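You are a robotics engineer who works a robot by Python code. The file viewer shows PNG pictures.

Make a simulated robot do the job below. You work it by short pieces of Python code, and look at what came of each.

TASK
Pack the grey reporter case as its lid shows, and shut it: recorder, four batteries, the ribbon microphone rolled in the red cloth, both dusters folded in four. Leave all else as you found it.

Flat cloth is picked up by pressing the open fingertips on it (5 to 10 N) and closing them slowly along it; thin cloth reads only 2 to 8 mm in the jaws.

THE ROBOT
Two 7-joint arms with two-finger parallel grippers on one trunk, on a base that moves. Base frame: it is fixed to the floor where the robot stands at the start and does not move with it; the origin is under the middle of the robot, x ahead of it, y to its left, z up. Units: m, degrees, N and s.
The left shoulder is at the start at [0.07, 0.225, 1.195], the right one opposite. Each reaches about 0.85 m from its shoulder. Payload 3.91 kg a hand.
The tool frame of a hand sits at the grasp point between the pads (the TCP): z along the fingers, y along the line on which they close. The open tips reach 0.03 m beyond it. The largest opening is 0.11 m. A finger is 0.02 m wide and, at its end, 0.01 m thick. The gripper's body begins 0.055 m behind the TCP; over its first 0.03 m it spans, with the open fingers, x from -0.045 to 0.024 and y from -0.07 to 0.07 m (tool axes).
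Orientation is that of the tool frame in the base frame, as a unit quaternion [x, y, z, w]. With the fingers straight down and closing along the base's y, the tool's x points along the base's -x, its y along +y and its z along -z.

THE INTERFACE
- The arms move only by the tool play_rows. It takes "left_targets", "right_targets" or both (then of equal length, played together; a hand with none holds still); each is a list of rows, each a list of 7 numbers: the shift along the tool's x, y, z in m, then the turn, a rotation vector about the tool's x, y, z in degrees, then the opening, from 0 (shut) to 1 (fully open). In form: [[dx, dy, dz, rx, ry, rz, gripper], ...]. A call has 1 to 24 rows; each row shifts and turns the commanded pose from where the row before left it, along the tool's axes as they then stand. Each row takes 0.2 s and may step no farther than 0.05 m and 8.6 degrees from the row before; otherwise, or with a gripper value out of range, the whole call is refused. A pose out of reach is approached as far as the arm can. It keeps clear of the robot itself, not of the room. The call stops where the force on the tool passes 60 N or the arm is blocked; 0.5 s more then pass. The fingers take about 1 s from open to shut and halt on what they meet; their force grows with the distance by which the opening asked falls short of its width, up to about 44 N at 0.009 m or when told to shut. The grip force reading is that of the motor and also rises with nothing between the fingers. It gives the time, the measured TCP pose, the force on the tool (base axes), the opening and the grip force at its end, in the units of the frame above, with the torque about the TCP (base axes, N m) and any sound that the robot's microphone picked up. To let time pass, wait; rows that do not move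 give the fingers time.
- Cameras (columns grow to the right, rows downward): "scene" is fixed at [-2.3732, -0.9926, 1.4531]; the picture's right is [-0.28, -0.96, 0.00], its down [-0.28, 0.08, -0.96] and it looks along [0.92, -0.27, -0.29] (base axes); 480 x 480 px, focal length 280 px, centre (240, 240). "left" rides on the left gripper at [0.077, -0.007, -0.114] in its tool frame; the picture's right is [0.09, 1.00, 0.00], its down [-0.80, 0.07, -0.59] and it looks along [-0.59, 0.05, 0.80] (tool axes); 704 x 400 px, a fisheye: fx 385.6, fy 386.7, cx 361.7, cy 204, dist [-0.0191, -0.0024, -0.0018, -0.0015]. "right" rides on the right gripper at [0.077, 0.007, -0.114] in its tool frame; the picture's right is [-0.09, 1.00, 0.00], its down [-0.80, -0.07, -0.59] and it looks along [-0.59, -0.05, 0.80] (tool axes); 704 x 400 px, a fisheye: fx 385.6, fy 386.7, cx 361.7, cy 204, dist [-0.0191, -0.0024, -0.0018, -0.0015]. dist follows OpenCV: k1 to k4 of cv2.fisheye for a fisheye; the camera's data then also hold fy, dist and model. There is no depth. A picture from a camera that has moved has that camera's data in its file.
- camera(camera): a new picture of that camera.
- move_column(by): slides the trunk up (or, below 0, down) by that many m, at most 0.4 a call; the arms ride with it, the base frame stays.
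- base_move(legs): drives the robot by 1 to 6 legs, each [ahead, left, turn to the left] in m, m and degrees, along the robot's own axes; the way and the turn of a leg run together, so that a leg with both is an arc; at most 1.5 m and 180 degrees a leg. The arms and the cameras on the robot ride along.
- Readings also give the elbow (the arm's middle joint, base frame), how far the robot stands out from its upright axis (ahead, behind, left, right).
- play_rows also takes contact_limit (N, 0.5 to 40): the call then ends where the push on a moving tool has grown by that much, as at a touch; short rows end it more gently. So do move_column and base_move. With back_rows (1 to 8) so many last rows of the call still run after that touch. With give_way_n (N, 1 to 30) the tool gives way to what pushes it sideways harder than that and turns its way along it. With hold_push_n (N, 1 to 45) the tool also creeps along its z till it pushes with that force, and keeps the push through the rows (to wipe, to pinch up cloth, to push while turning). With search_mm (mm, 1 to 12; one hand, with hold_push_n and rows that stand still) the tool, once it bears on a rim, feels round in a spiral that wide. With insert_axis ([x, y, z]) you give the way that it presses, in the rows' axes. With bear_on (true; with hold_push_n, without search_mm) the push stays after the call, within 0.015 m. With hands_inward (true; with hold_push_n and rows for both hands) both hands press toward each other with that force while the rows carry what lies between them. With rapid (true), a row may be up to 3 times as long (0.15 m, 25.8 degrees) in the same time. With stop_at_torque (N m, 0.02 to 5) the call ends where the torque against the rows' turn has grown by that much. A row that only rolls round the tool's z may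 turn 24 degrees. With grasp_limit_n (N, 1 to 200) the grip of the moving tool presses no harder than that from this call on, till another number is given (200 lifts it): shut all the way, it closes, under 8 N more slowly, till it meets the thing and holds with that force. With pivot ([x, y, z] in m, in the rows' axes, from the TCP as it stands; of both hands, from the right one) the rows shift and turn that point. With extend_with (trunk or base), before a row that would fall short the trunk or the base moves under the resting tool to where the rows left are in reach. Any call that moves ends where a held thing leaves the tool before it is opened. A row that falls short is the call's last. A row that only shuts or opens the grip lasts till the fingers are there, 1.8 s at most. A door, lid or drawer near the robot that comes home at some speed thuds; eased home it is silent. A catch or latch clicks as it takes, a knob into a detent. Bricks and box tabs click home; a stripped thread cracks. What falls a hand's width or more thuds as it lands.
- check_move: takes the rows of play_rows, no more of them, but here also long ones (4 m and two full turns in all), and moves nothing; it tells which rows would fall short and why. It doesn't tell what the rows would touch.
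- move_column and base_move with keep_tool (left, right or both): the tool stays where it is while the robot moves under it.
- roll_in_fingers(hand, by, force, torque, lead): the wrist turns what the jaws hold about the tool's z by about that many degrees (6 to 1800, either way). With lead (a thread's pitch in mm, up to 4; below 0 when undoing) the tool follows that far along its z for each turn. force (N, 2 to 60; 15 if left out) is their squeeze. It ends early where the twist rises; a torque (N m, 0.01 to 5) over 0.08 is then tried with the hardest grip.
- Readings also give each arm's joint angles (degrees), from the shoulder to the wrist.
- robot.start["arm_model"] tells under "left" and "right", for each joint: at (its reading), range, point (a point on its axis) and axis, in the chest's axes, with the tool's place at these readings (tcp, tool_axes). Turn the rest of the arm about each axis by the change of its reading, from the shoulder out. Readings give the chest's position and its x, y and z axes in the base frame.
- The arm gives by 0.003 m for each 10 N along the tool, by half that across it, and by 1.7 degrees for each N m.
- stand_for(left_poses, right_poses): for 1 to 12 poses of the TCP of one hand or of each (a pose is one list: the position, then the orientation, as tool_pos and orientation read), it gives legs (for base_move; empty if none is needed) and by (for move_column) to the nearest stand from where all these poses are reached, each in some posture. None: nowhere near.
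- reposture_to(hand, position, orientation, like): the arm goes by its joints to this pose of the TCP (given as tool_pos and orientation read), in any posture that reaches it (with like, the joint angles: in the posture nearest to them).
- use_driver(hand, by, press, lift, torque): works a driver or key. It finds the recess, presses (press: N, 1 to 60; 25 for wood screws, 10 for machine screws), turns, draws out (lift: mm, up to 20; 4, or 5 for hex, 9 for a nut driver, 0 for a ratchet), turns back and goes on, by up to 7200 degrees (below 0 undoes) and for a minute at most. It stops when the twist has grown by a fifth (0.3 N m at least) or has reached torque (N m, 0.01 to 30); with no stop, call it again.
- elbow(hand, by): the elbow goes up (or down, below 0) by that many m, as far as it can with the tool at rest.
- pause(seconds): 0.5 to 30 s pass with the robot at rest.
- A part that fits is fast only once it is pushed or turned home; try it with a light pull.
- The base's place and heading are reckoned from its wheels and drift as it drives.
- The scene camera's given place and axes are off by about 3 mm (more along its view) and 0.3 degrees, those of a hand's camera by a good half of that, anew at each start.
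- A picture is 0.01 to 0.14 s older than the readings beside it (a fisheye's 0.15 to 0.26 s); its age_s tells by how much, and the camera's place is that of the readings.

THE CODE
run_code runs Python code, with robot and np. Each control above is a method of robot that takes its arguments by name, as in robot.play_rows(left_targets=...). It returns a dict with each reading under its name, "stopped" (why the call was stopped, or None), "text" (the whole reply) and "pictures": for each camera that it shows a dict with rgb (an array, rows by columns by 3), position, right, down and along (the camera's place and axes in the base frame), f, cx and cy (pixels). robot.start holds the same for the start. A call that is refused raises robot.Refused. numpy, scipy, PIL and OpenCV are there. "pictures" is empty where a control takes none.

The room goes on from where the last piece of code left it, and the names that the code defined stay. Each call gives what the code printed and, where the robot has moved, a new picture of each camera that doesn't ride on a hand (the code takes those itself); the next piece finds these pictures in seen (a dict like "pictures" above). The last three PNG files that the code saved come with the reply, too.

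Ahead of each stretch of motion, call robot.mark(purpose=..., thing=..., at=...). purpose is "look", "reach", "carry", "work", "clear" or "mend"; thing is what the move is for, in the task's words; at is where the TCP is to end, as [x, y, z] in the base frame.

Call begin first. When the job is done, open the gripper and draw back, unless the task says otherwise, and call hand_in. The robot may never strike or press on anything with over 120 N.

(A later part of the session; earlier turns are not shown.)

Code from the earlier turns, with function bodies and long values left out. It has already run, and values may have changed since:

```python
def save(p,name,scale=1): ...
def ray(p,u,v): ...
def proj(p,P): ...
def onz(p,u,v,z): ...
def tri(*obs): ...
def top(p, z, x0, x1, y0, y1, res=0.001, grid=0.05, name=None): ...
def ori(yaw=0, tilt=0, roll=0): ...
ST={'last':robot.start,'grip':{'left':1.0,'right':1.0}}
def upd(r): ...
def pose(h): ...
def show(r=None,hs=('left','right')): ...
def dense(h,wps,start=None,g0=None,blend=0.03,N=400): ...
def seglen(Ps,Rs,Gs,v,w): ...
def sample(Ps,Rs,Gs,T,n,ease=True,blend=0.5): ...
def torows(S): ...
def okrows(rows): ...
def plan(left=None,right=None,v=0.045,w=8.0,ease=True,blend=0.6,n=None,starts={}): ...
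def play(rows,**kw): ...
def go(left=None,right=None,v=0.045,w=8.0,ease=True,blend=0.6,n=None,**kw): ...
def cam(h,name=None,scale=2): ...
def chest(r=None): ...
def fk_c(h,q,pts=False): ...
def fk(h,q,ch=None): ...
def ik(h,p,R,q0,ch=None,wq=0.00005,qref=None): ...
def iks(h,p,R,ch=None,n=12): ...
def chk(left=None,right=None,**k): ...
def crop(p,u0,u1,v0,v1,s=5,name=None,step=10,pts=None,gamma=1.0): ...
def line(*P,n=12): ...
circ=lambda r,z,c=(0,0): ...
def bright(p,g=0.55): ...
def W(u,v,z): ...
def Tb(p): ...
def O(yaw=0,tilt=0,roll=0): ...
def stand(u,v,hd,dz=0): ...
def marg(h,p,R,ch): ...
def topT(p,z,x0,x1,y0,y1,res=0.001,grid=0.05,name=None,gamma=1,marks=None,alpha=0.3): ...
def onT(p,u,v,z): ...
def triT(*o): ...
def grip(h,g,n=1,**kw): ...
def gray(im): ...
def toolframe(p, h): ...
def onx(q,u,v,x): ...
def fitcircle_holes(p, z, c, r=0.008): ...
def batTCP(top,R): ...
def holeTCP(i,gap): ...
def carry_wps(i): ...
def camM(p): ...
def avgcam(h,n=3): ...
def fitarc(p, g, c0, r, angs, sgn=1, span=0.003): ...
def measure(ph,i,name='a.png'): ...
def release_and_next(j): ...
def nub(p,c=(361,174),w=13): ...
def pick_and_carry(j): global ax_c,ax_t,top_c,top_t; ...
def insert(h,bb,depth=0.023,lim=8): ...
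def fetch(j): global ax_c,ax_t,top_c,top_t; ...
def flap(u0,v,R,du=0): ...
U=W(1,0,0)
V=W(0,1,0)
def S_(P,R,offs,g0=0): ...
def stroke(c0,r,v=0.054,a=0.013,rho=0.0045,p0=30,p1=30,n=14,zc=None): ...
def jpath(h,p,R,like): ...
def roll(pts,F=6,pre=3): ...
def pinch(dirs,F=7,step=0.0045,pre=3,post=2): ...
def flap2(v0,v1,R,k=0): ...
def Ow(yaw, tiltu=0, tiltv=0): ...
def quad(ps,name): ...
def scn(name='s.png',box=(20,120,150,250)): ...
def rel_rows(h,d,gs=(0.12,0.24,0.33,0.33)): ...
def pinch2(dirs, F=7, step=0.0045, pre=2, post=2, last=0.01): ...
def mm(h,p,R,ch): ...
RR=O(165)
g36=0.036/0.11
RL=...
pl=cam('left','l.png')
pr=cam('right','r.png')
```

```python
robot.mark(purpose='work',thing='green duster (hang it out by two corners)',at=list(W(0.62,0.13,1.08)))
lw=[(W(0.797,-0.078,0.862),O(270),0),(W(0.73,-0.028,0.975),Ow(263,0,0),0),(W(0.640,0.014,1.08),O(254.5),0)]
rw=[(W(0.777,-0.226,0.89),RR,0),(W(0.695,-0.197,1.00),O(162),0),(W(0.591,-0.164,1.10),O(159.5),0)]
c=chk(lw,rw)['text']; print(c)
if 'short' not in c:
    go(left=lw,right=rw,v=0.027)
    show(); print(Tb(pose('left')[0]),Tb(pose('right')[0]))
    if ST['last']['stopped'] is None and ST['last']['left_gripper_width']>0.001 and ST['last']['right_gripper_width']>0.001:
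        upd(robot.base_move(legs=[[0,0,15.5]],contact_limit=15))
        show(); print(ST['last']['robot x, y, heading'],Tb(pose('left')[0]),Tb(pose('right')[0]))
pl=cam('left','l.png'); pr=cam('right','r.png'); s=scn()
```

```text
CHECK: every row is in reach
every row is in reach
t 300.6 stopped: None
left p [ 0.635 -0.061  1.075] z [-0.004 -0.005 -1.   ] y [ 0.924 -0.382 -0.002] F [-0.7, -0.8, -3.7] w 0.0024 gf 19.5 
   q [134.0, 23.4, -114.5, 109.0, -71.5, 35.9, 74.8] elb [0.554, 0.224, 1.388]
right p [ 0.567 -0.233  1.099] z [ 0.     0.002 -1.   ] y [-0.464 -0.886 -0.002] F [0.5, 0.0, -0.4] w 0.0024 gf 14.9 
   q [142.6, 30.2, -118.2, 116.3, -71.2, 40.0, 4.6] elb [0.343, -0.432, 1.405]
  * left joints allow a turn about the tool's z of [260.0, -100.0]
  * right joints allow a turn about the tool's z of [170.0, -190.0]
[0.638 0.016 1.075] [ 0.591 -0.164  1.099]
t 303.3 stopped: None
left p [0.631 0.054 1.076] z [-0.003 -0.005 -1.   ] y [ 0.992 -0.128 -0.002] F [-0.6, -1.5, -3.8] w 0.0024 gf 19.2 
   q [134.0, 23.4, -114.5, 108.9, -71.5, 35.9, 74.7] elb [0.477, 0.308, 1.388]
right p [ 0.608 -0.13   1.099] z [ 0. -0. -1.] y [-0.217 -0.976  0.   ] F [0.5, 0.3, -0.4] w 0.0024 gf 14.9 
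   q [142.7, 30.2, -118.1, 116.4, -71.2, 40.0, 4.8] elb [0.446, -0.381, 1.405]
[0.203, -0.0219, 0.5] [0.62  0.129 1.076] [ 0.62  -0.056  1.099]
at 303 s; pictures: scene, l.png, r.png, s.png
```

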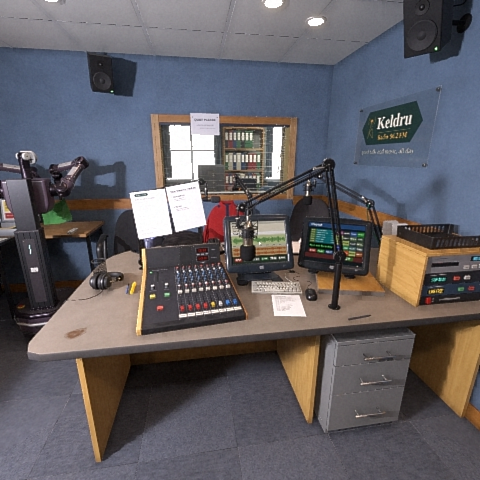

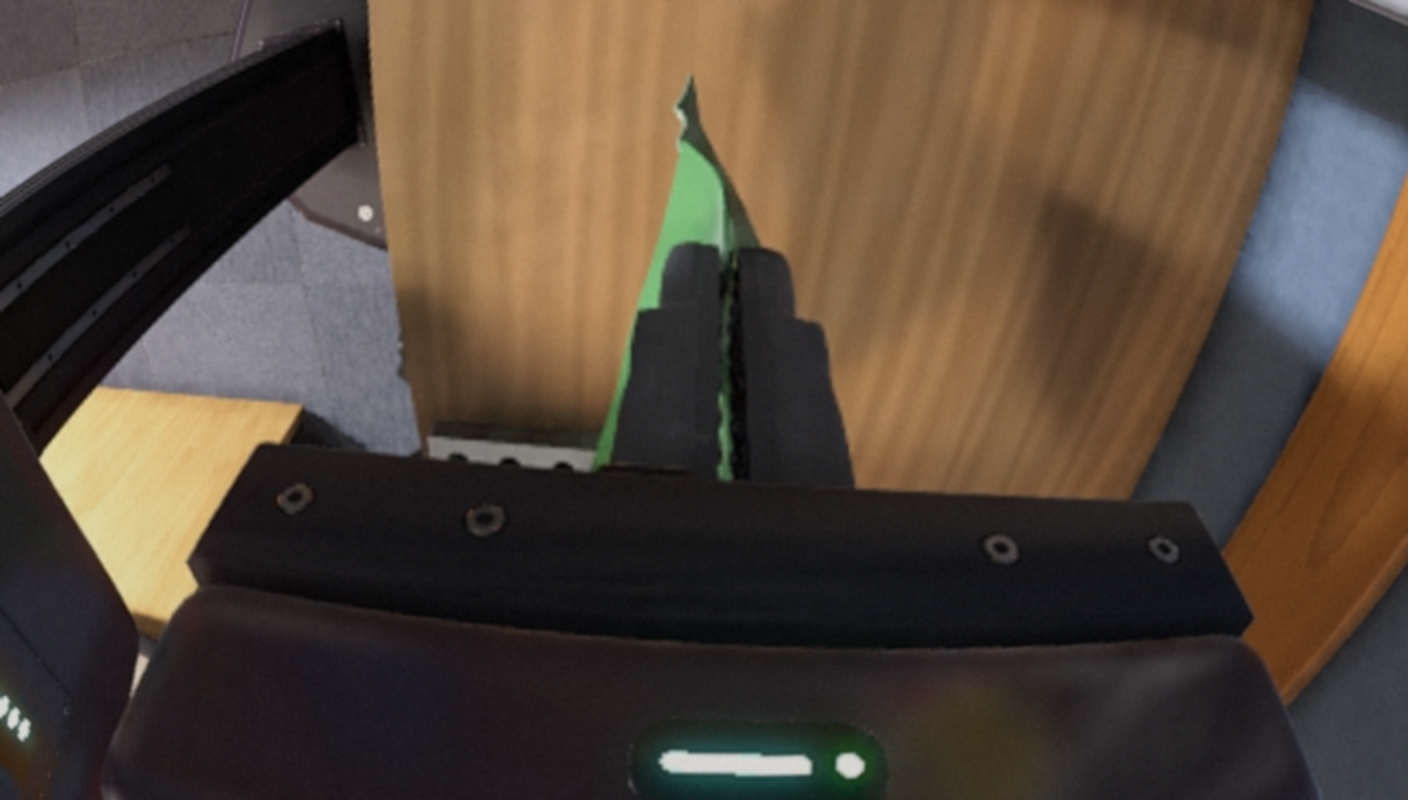

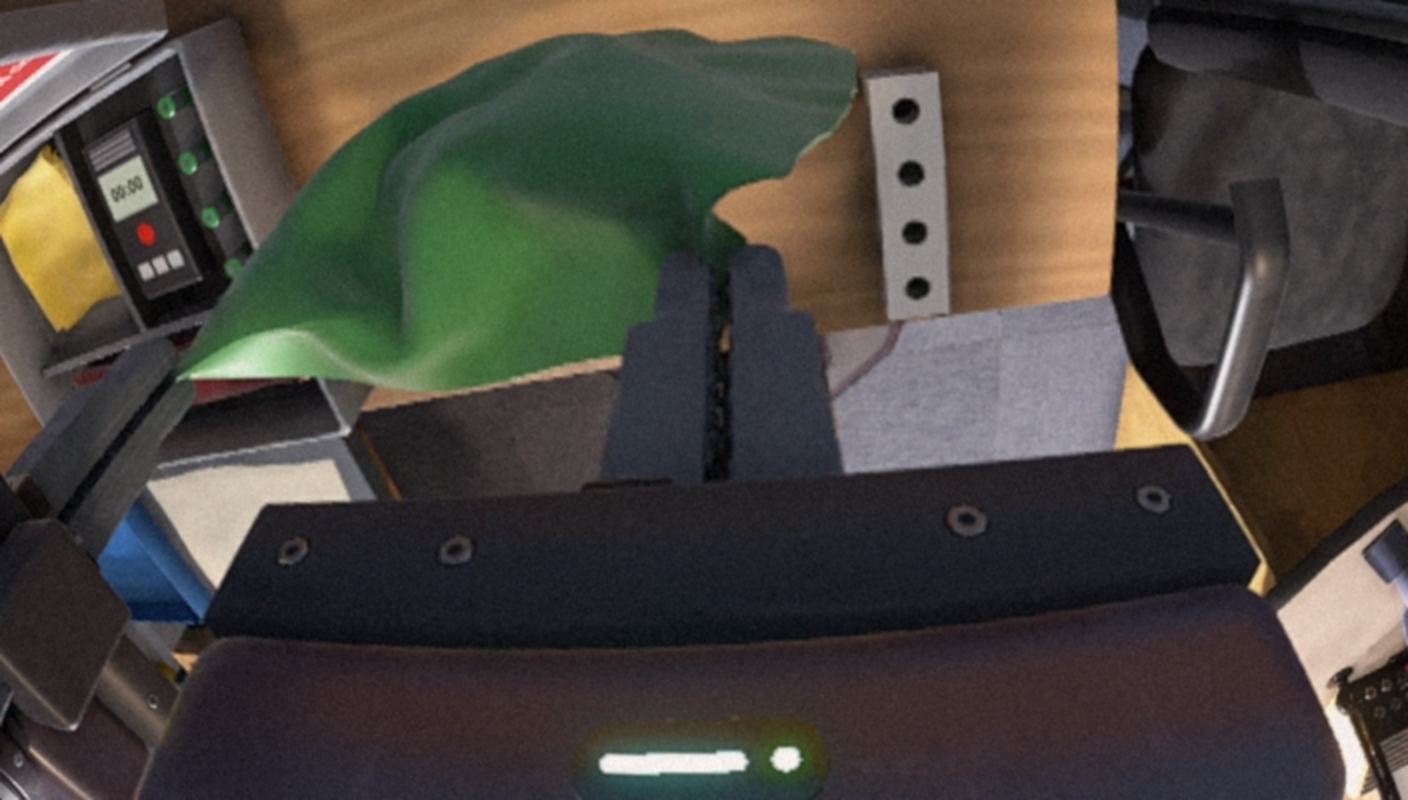

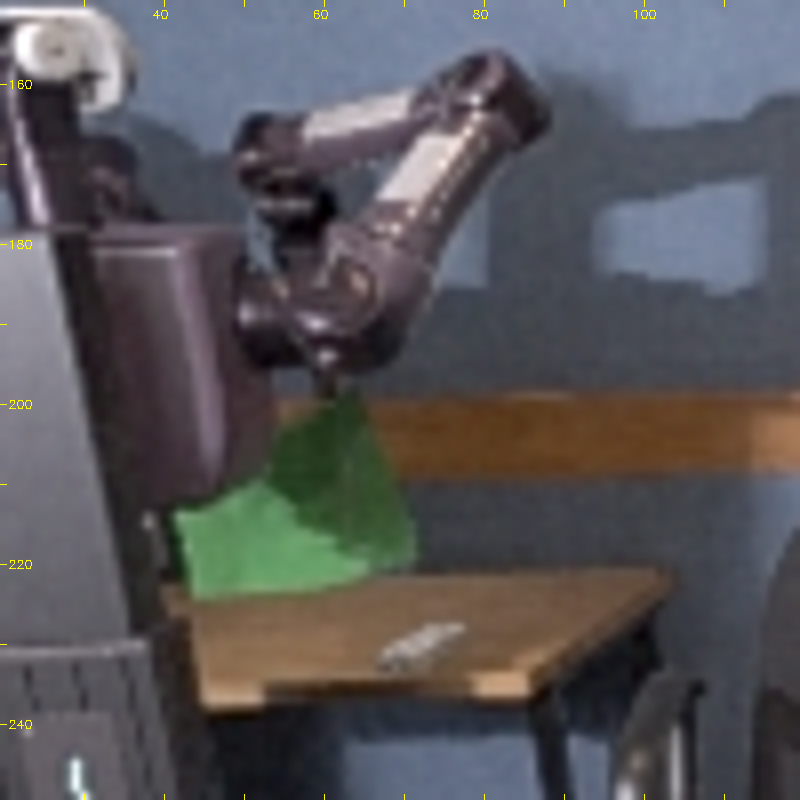

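```python
sc=robot.camera(camera='scene')['pictures']['scene']
print('BR',triT((pr,427.5,25),(sc,71.3,220)))
print('BL',triT((pl,345,37.5),(sc,44,224.5)))
def onU(p,x,y,u):
    a=onT(p,x,y,0.9); b=onT(p,x,y,0.8); t=(u-a[0])/(b[0]-a[0]); return a+t*(b-a)
for px in [(44,224.5),(55,223.5),(65,221.5),(71.3,220),(71,213),(64,198),(41.5,214)]:
    print(px,onU(sc,*px,0.62),onU(sc,*px,0.65))
for z in (0.80,0.82,0.84,0.86):
    print(z,onT(pr,427.5,25,z),onT(pl,345,37.5,z))
print('tips',proj(sc,W(0.62,-0.056,1.069)),proj(sc,W(0.62,0.129,1.046)))
print('holder',proj(sc,W(0.43,-0.146,0.797)),proj(sc,W(0.59,-0.146,0.797)))
```

```text
BR (array([ 0.623, -0.107,  0.868]), [0.0115, 0.0115])
BL (array([0.602, 0.135, 0.838]), [0.0054, 0.0054])
(44, 224.5) [0.62  0.15  0.832] [0.65  0.165 0.826]
(55, 223.5) [0.62  0.053 0.839] [0.65  0.067 0.832]
(65, 221.5) [ 0.62  -0.037  0.855] [ 0.65  -0.025  0.848]
(71.3, 220) [ 0.62  -0.095  0.867] [ 0.65  -0.083  0.861]
(71, 213) [ 0.62  -0.104  0.935] [ 0.65  -0.091  0.93 ]
(64, 198) [ 0.62  -0.066  1.079] [ 0.65  -0.053  1.075]
(41.5, 214) [0.62  0.153 0.934] [0.65  0.168 0.928]
0.8 [ 0.614 -0.127  0.8  ] [0.603 0.122 0.8  ]
0.82 [ 0.618 -0.124  0.82 ] [0.604 0.127 0.82 ]
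0.84 [ 0.622 -0.121  0.84 ] [0.604 0.131 0.84 ]
0.86 [ 0.626 -0.118  0.86 ] [0.605 0.135 0.86 ]
tips [ 63.046 199.09 ] [ 41.912 202.034]
holder [ 70.096 231.905] [ 76.977 227.649]
at 303 s; pictures: none, as the robot has not moved
```

```python
robot.mark(purpose='work',thing='green duster (lay it out flat)',at=list(W(0.70,0.137,0.852)))
prof=[(0.53,1.075),(0.492,1.055),(0.492,1.04),(0.522,1.012),(0.61,0.935),(0.70,0.852)]
vL,vR=0.137,-0.054
tl=[-15,-25,-25,-25,-22,-15]
lw=[(W(u,vL,z),O(270),0) for u,z in prof]
rw=[(W(u+du,vR,z+dz),Ow(175,t,0),0) for (u,z),t,du,dz in zip(prof,tl,[0,0,0,0.003,0.006,0.008],[0.012,0.008,0.008,0.007,0.005,0.003])]
c=chk(lw,rw)['text']; print(c)
if 'short' not in c:
    go(left=lw,right=rw,v=0.02)
    show(); print(Tb(pose('left')[0]),Tb(pose('right')[0]))
pl=cam('left','l.png'); pr=cam('right','r.png'); s=scn()
```

```text
CHECK: every row is in reach
every row is in reach
t 309.1 stopped: None
left p [0.712 0.052 0.852] z [ 0.     0.003 -1.   ] y [ 0.992 -0.124 -0.   ] F [0.9, -0.5, -1.0] w 0.0024 gf 19.5 
   q [103.8, 13.2, -125.8, 86.2, -58.3, 15.0, 65.3] elb [0.558, 0.259, 1.257]
right p [ 0.697 -0.138  0.854] z [-0.258  0.031 -0.966] y [-0.202 -0.979  0.023] F [-0.9, -1.2, 0.2] w 0.0024 gf 15.3 
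   q [102.6, 17.3, -127.8, 80.2, -63.7, 31.3, -16.0] elb [0.561, -0.318, 1.249]
  * left joints allow a turn about the tool's z of [250.0, -120.0]
  * right joints allow a turn about the tool's z of [200.0, -170.0]
[0.701 0.137 0.852] [ 0.708 -0.053  0.854]
at 309 s; pictures: scene, l.png, r.png, s.png
```

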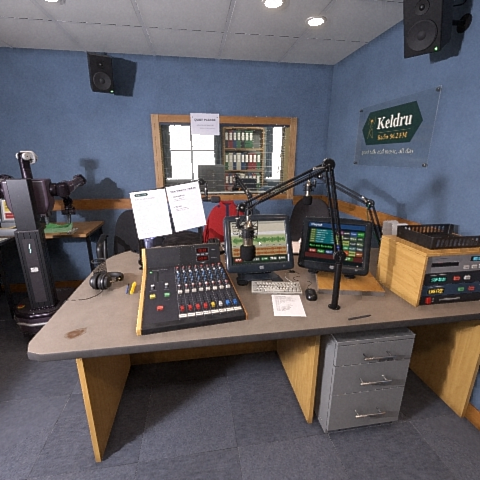

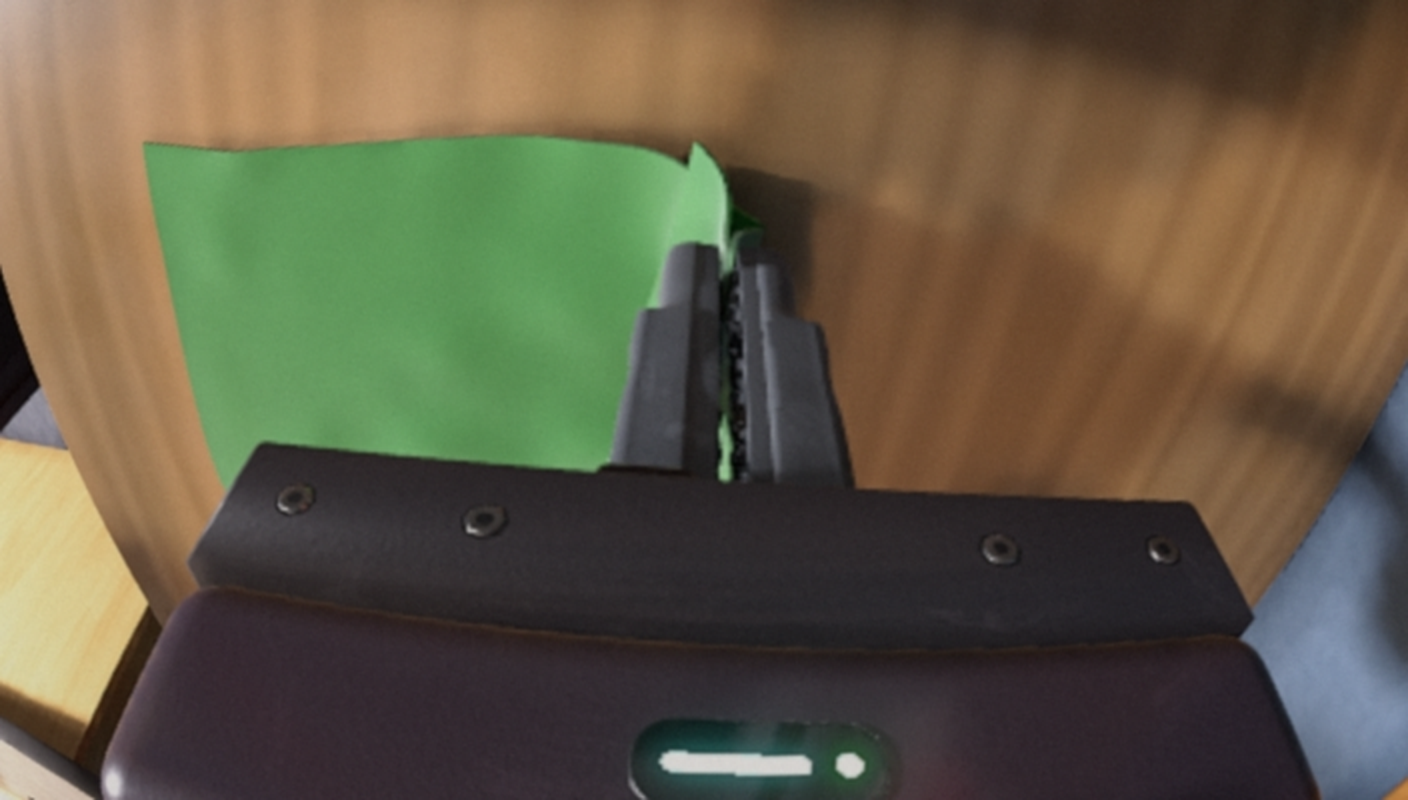

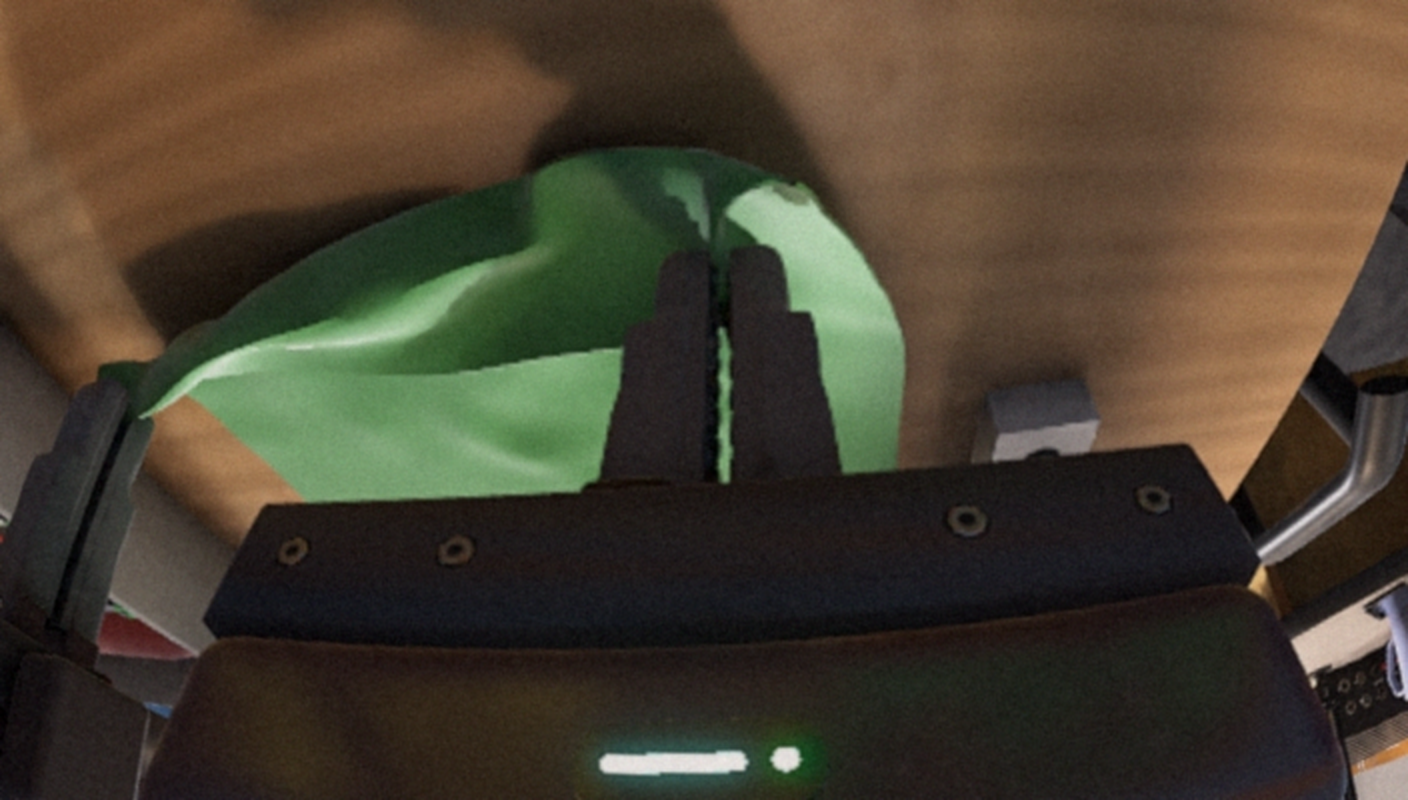

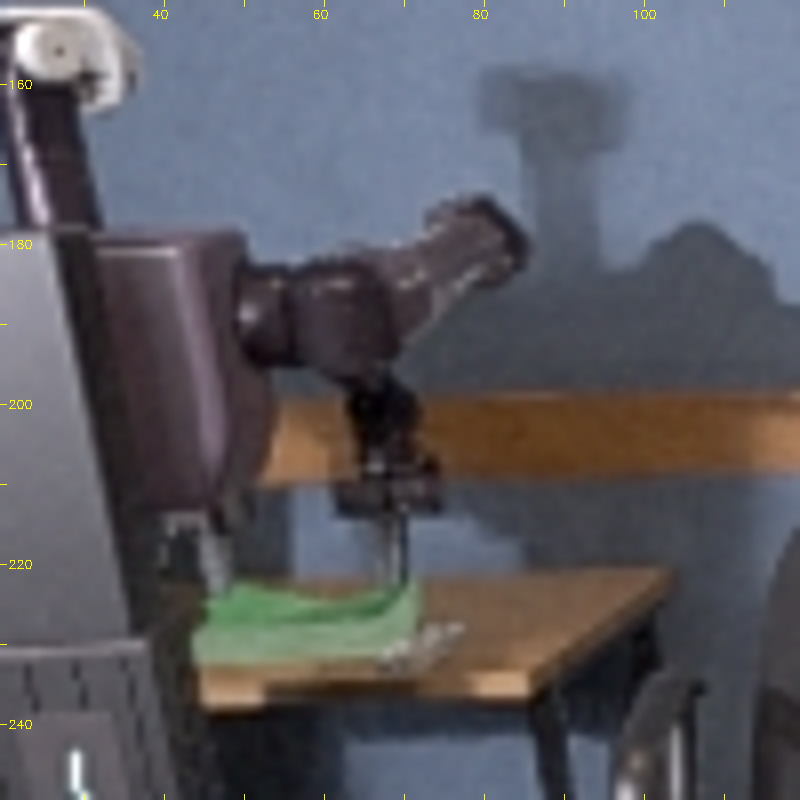

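```python
for px in [(144,142),(185,350),(222,480),(350,143),(540,136),(650,149)]:
    print('L',px,onT(pl,px[0]/2,px[1]/2,0.7815))
for px in [(897,465),(903,350),(880,280),(840,220),(300,497),(195,400)]:
    print('R',px,onT(pr,px[0]/2,px[1]/2,0.7815))
sc=robot.camera(camera='scene')['pictures']['scene']
for px in [(44,232.2),(55,232),(66,231.8)]:
    print('S',px,onT(sc,*px,0.7815))
topT(pl,0.7815,0.42,0.78,-0.12,0.24,res=0.0005,grid=0.05,name='t.png',gamma=0.8)
```

```text
L (144, 142) [0.525 0.161 0.781]
L (185, 350) [0.522 0.087 0.781]
L (222, 480) [0.517 0.028 0.781]
L (350, 143) [0.601 0.156 0.781]
L (540, 136) [0.654 0.158 0.781]
L (650, 149) [0.681 0.155 0.781]
R (897, 465) [ 0.558 -0.101  0.781]
R (903, 350) [ 0.625 -0.102  0.781]
R (880, 280) [ 0.657 -0.095  0.781]
R (840, 220) [ 0.681 -0.085  0.781]
R (300, 497) [0.588 0.15  0.781]
R (195, 400) [0.658 0.156 0.781]
S (44, 232.2) [0.521 0.114 0.781]
S (55, 232) [0.512 0.017 0.781]
S (66, 231.8) [ 0.503 -0.08   0.781]
at 309 s; pictures: t.png
```

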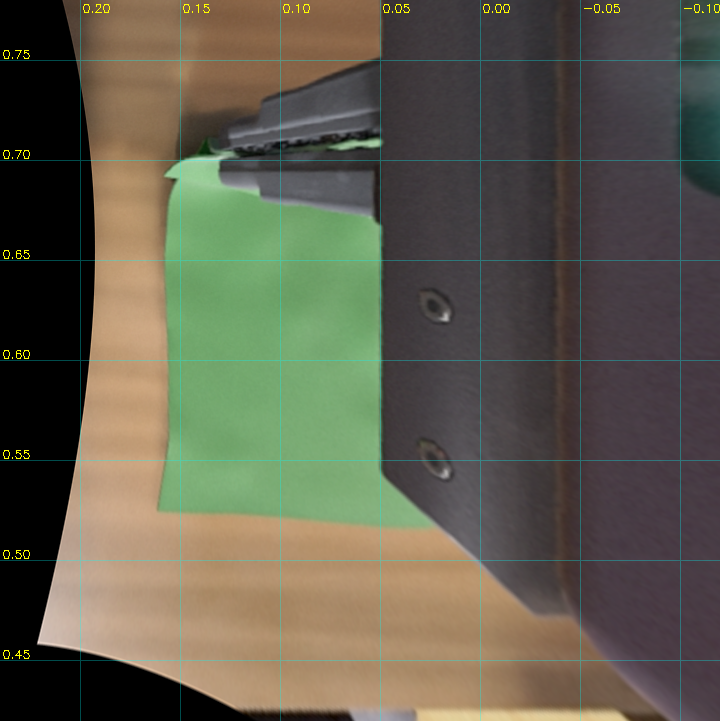

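```python
robot.mark(purpose='work',thing='green duster (first fold)',at=list(W(0.560,0.137,0.816)))
lw=[(W(u,0.137,z),O(yy),0) for u,z,yy in [(0.667,0.868,270),(0.617,0.862,269),(0.577,0.838,268),(0.561,0.8175,267)]]
rw=[(W(u,v,z),Ow(yy,t,0),0) for u,v,z,t,yy in [(0.658,-0.054,0.875,-8,174),(0.592,-0.054,0.868,-2,173),(0.541,-0.054,0.840,0,172),(0.522,-0.054,0.8175,0,171)]]
c=chk(lw,rw)['text']; print(c)
if 'short' not in c:
    go(left=lw,right=rw,v=0.016)
    show(); print(Tb(pose('left')[0]),Tb(pose('right')[0]))
pl=cam('left','l.png'); pr=cam('right','r.png')
```

```text
CHECK: every row is in reach
every row is in reach
t 312.6 stopped: None
left p [0.574 0.069 0.817] z [-0.    -0.003 -1.   ] y [ 0.986 -0.165  0.   ] F [0.7, -0.3, -2.5] w 0.0024 gf 19.9 
   q [101.3, 22.5, -126.7, 114.1, -56.2, -3.1, 77.3] elb [0.548, 0.306, 1.242]
right p [ 0.511 -0.116  0.818] z [ 0.004 -0.003 -1.   ] y [-0.271 -0.962  0.001] F [0.7, 0.1, 1.4] w 0.0024 gf 15.1 
   q [99.0, 25.1, -125.5, 125.6, -59.3, -11.2, 21.2] elb [0.552, -0.357, 1.231]
  * left joints allow a turn about the tool's z of [260.0, -100.0]
  * right joints allow a turn about the tool's z of [160.0, -200.0]
[0.561 0.137 0.817] [ 0.522 -0.054  0.818]
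at 313 s; pictures: scene, l.png, r.png
```

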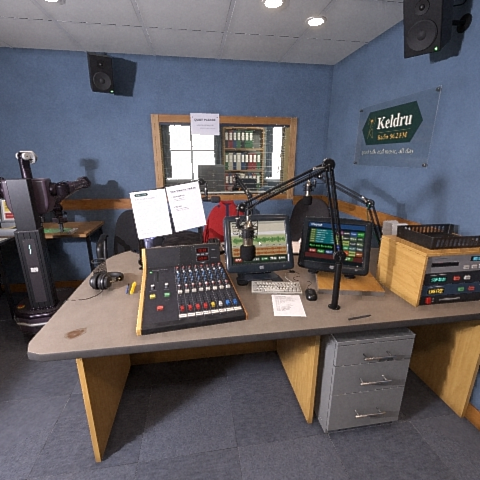

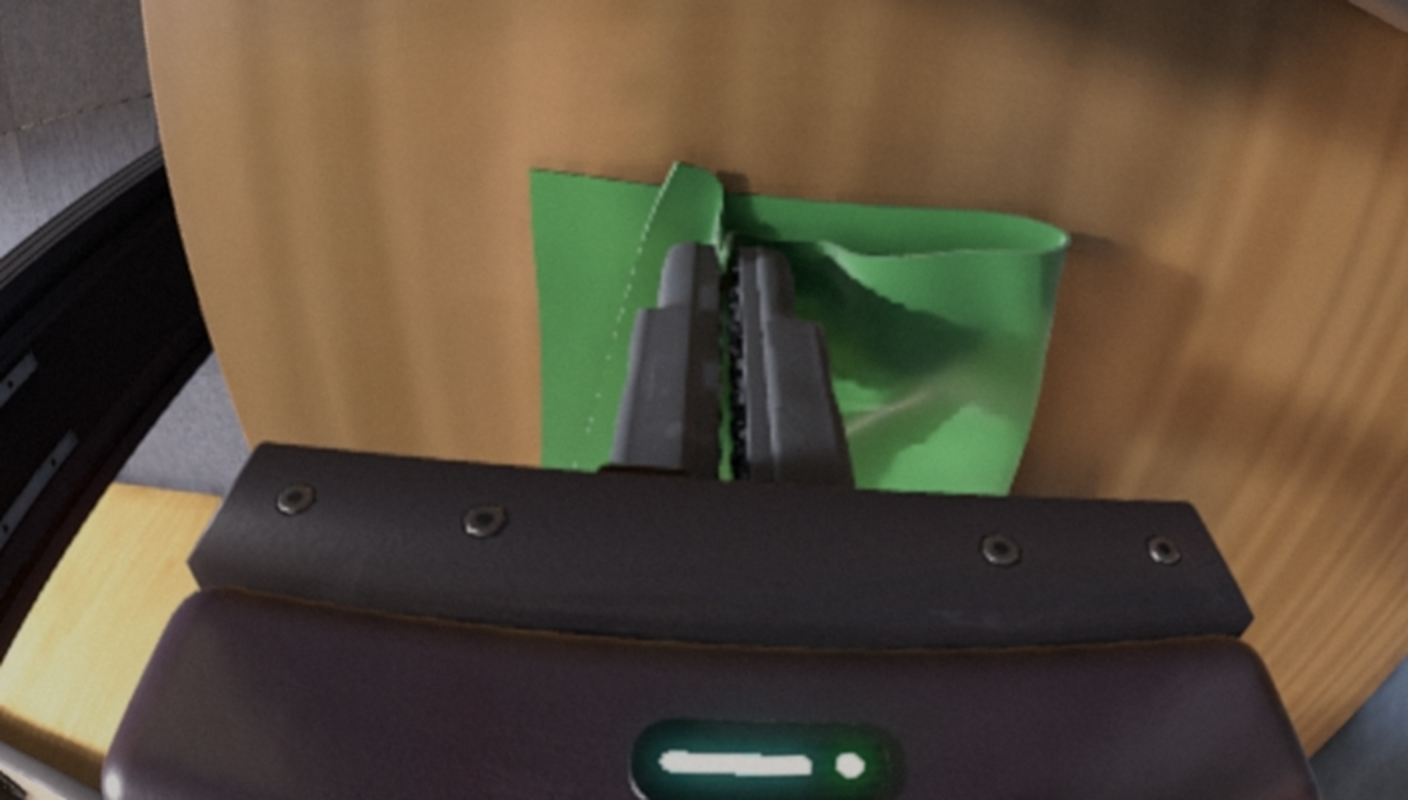

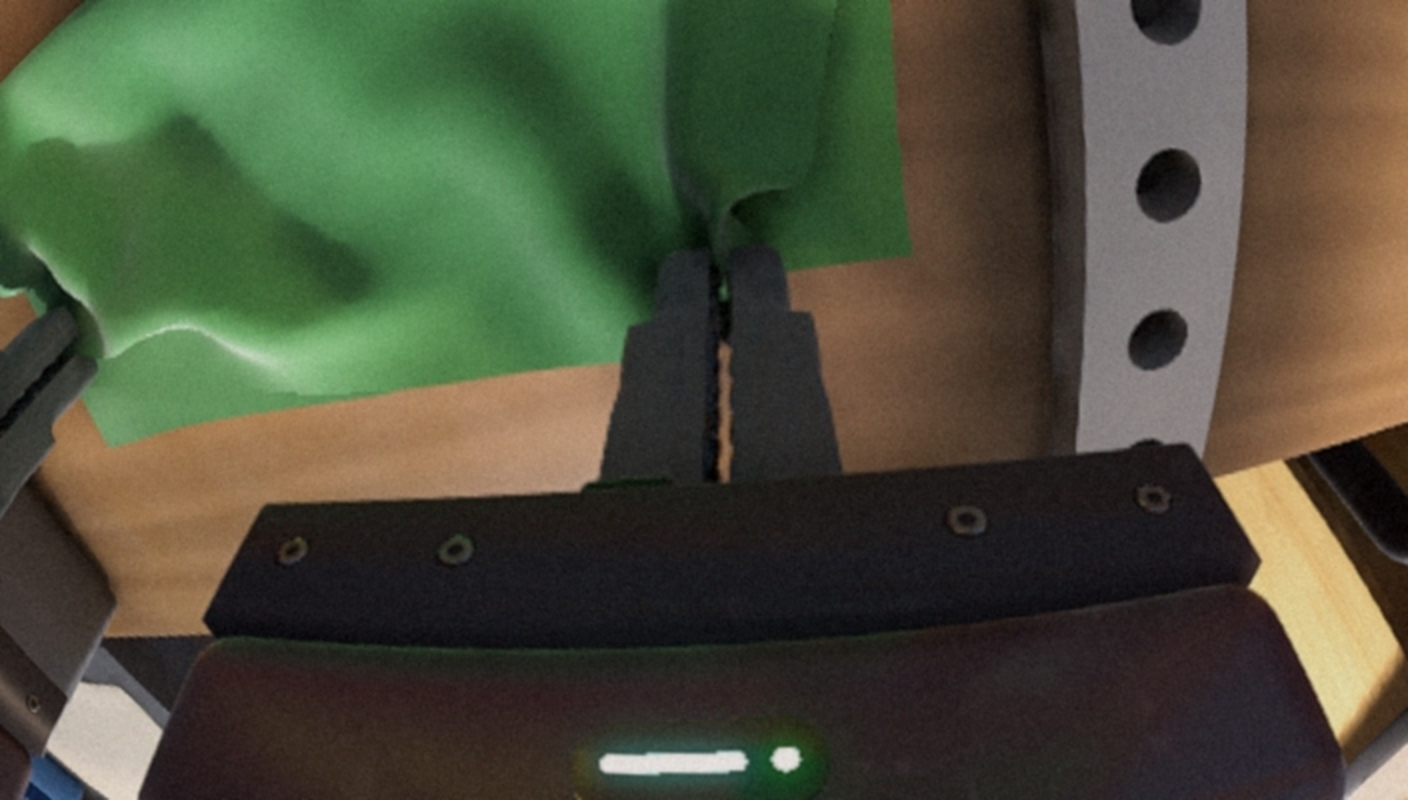

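```python
print(onT(pr,456,127.5,0.7815),onT(pl,265,84,0.7815),onT(pl,535,120,0.787))
RLq=O(267); RRq=O(171)
yL=RLq.apply([0,1,0]); dL=-yL if yL@U>0 else yL
yR=RRq.apply([0,1,0]); dR=-yR if yR@V>0 else yR
pL=W(0.561,0.137,0.8143); pR=W(0.5225,-0.0555,0.8143)
SL=[(pL,RLq,0)];SR=[(pR,RRq,0)]
go(left=SL,right=SR,n=2)
show()
n=7
SL=[(pL+dL*0.015*(i+1)/n,RLq,(0.0024+0.030*(i+1)/n)/0.11) for i in range(n)]
SR=[(pR+dR*0.016*(i+1)/n,RRq,(0.0024+0.032*(i+1)/n)/0.11) for i in range(n)]
```

```text
[ 0.518 -0.097  0.781] [0.521 0.163 0.781] [0.636 0.156 0.787]
t 313.3 stopped: None
left p [0.573 0.068 0.814] z [-0.    -0.003 -1.   ] y [ 0.985 -0.173  0.   ] F [0.6, 0.5, -2.2] w 0.0024 gf 19.5 
   q [100.9, 22.2, -126.9, 113.8, -55.9, -3.3, 76.7] elb [0.549, 0.304, 1.241]
right p [ 0.512 -0.118  0.814] z [ 0.002 -0.002 -1.   ] y [-0.279 -0.96   0.002] F [-0.3, 1.1, 1.9] w 0.0024 gf 15.1 
   q [98.5, 25.4, -125.9, 125.1, -58.9, -11.4, 20.9] elb [0.552, -0.358, 1.228]
  * left joints allow a turn about the tool's z of [260.0, -100.0]
  * right joints allow a turn about the tool's z of [160.0, -200.0]
at 313 s; pictures: scene
```

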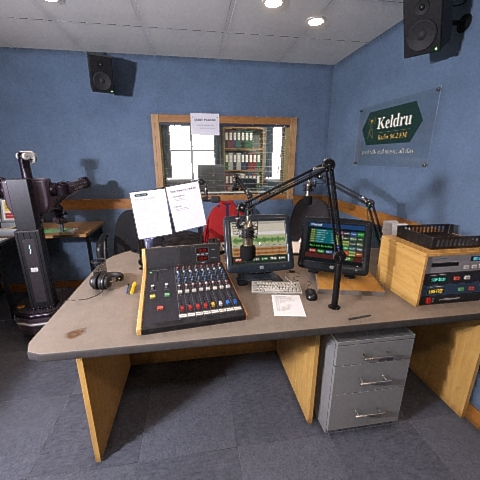

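```python
robot.mark(purpose='clear',thing='green duster (corners)',at=list(W(0.546,0.137,0.8135)))
p0L,p0R=pose('left')[0],pose('right')[0]
pL=W(0.560,0.137,0.8134); pR=W(0.525,-0.0555,0.8134)
ws=[0,0.013,0.018,0.023,0.028,0.033,0.033]; fr=[0,0,0.33,0.5,0.67,0.84,1.0]
SL=[(p0L,RLq,0)]+[(pL+dL*0.0153*f,RLq,w/0.11) for w,f in zip(ws,fr)]
SR=[(p0R,RRq,0)]+[(pR+dR*0.0153*f,RRq,w/0.11) for w,f in zip(ws,fr)]
play({'left':torows(SL),'right':torows(SR)})
show(); print(Tb(pose('left')[0]),Tb(pose('right')[0]))
pl=cam('left','l.png'); pr=cam('right','r.png')
```

```text
t 315.4 stopped: None
left p [0.558 0.071 0.814] z [ 0.001 -0.004 -1.   ] y [ 0.985 -0.173  0.002] F [-0.3, -1.6, -2.3] w 0.0336 gf 0.1 
   q [101.4, 22.7, -127.9, 116.9, -55.2, -5.1, 78.5] elb [0.547, 0.307, 1.243]
right p [ 0.51  -0.133  0.814] z [-0.004  0.003 -1.   ] y [-0.281 -0.96  -0.001] F [0.4, 0.3, -0.6] w 0.0334 gf 0.2 
   q [99.0, 28.8, -127.3, 126.6, -58.1, -12.3, 18.5] elb [0.544, -0.375, 1.229]
  * left joints allow a turn about the tool's z of [260.0, -100.0]
  * right joints allow a turn about the tool's z of [160.0, -200.0]
[0.545 0.138 0.814] [ 0.522 -0.071  0.814]
at 315 s; pictures: scene, l.png, r.png
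```

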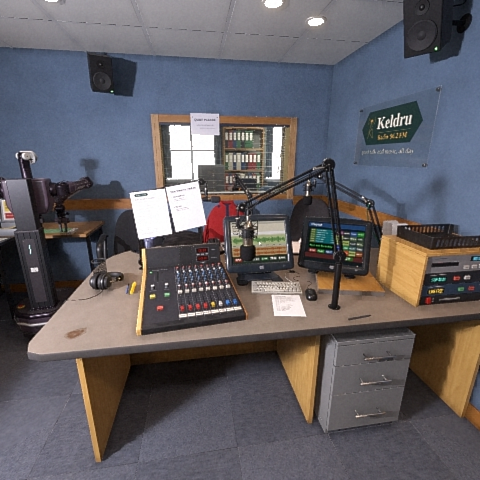

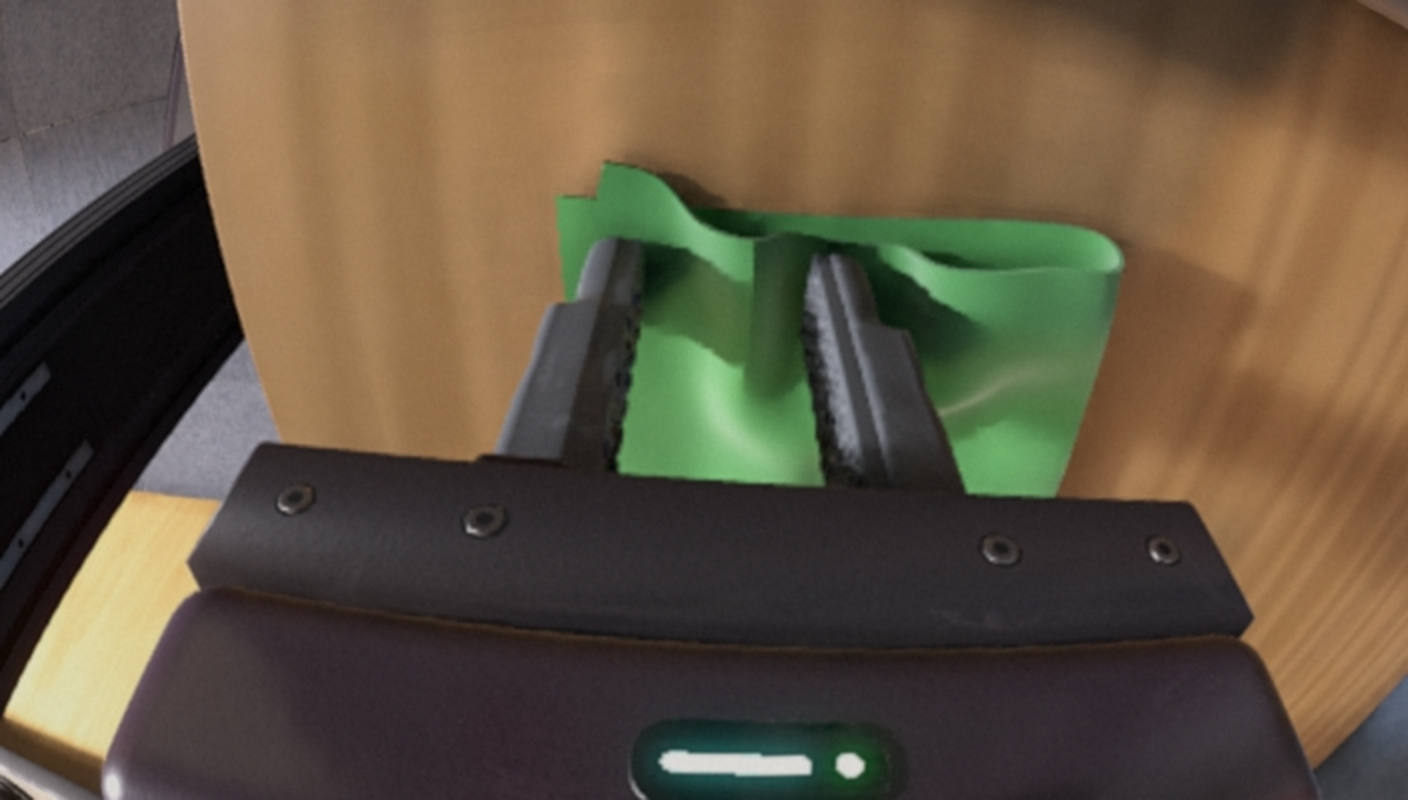

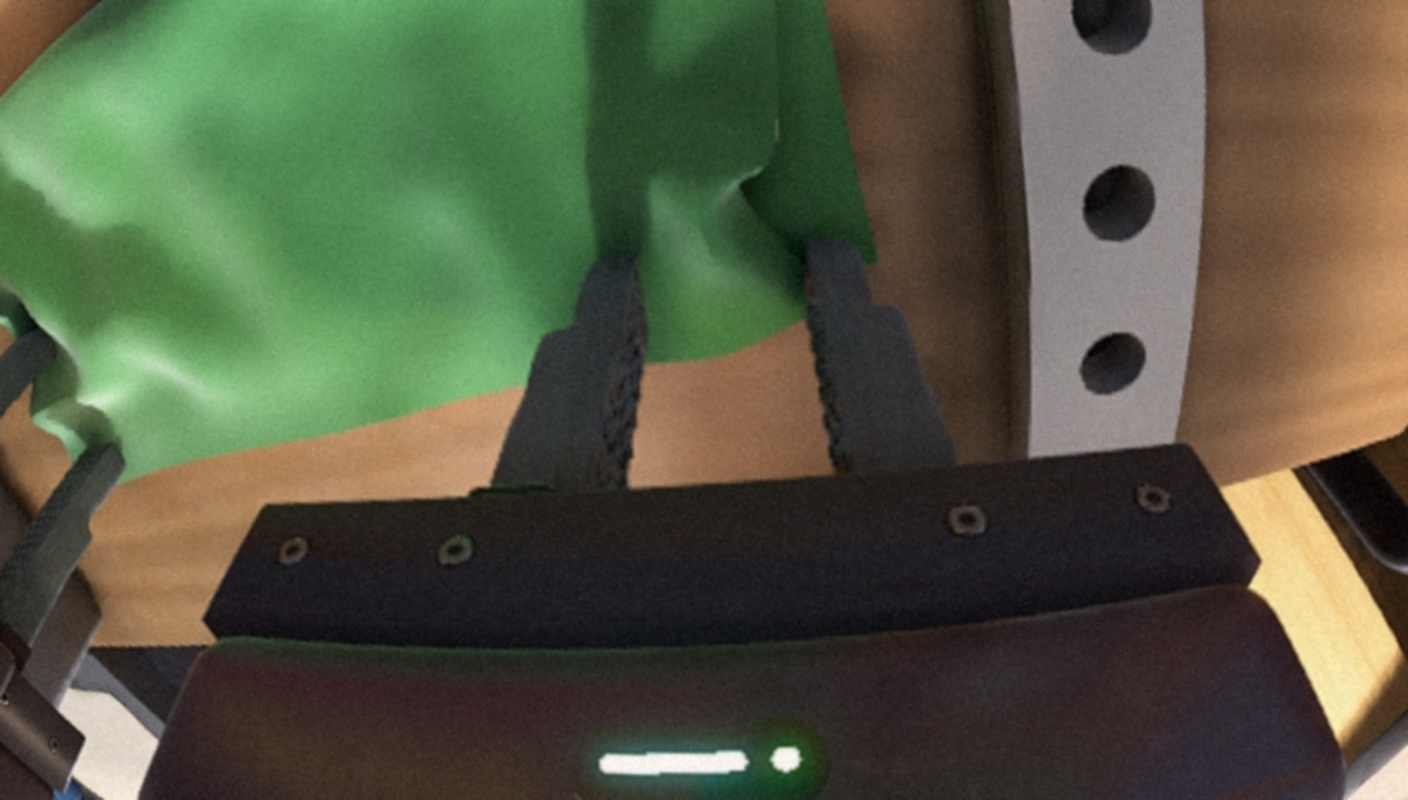

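```python
g45=0.045/0.11
lw=[(W(0.545,0.138,0.845),O(270),0.034/0.11),(W(0.56,0.10,0.89),O(305),0.04/0.11),(W(0.572,0.032,0.895),O(352),g45)]
rw=[(W(0.522,-0.073,0.85),O(171),0.034/0.11),(W(0.56,-0.14,0.92),O(171),0.04/0.11),(W(0.62,-0.18,0.97),O(171),0.05/0.11)]
c=chk(lw,rw)['text']; print(c)
print(chk(lw+[(W(0.573,0.030,0.812),O(358),g45)],rw+[rw[-1]])['text'])
robot.mark(purpose='reach',thing='green duster (middle of the half-folded strip)',at=list(W(0.573,0.030,0.812)))
if 'short' not in c:
    go(left=lw,right=rw,v=0.03)
    show(); print(Tb(pose('left')[0]),Tb(pose('right')[0]))
pl=cam('left','l.png'); pr=cam('right','r.png')
topT(pl,0.784,0.46,0.70,-0.14,0.21,res=0.0004,grid=0.02,name='t.png',gamma=0.8)
```

```text
CHECK: every row is in reach
every row is in reach
CHECK: every row is in reach
every row is in reach
t 318.6 stopped: None
left p [ 0.571 -0.038  0.895] z [-0.001  0.006 -1.   ] y [0.258 0.966 0.006] F [0.6, 1.4, -1.2] w 0.0434 gf 0.0 
   q [99.4, 9.5, -106.3, 107.1, -73.5, 4.5, 171.3] elb [0.565, 0.237, 1.242]
right p [ 0.595 -0.254  0.97 ] z [ 0.001  0.004 -1.   ] y [-0.269 -0.963 -0.004] F [-0.1, 0.3, -1.9] w 0.0494 gf 0.1 
   q [127.4, 55.5, -125.7, 126.0, -74.9, 14.0, -7.8] elb [0.429, -0.484, 1.3]
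  * left joints allow a turn about the tool's z of [300.0, 0.0]
  * right joints allow a turn about the tool's z of [180.0, -160.0]
[0.571 0.031 0.895] [ 0.621 -0.181  0.97 ]
at 319 s; pictures: scene, l.png, r.png, t.png
```

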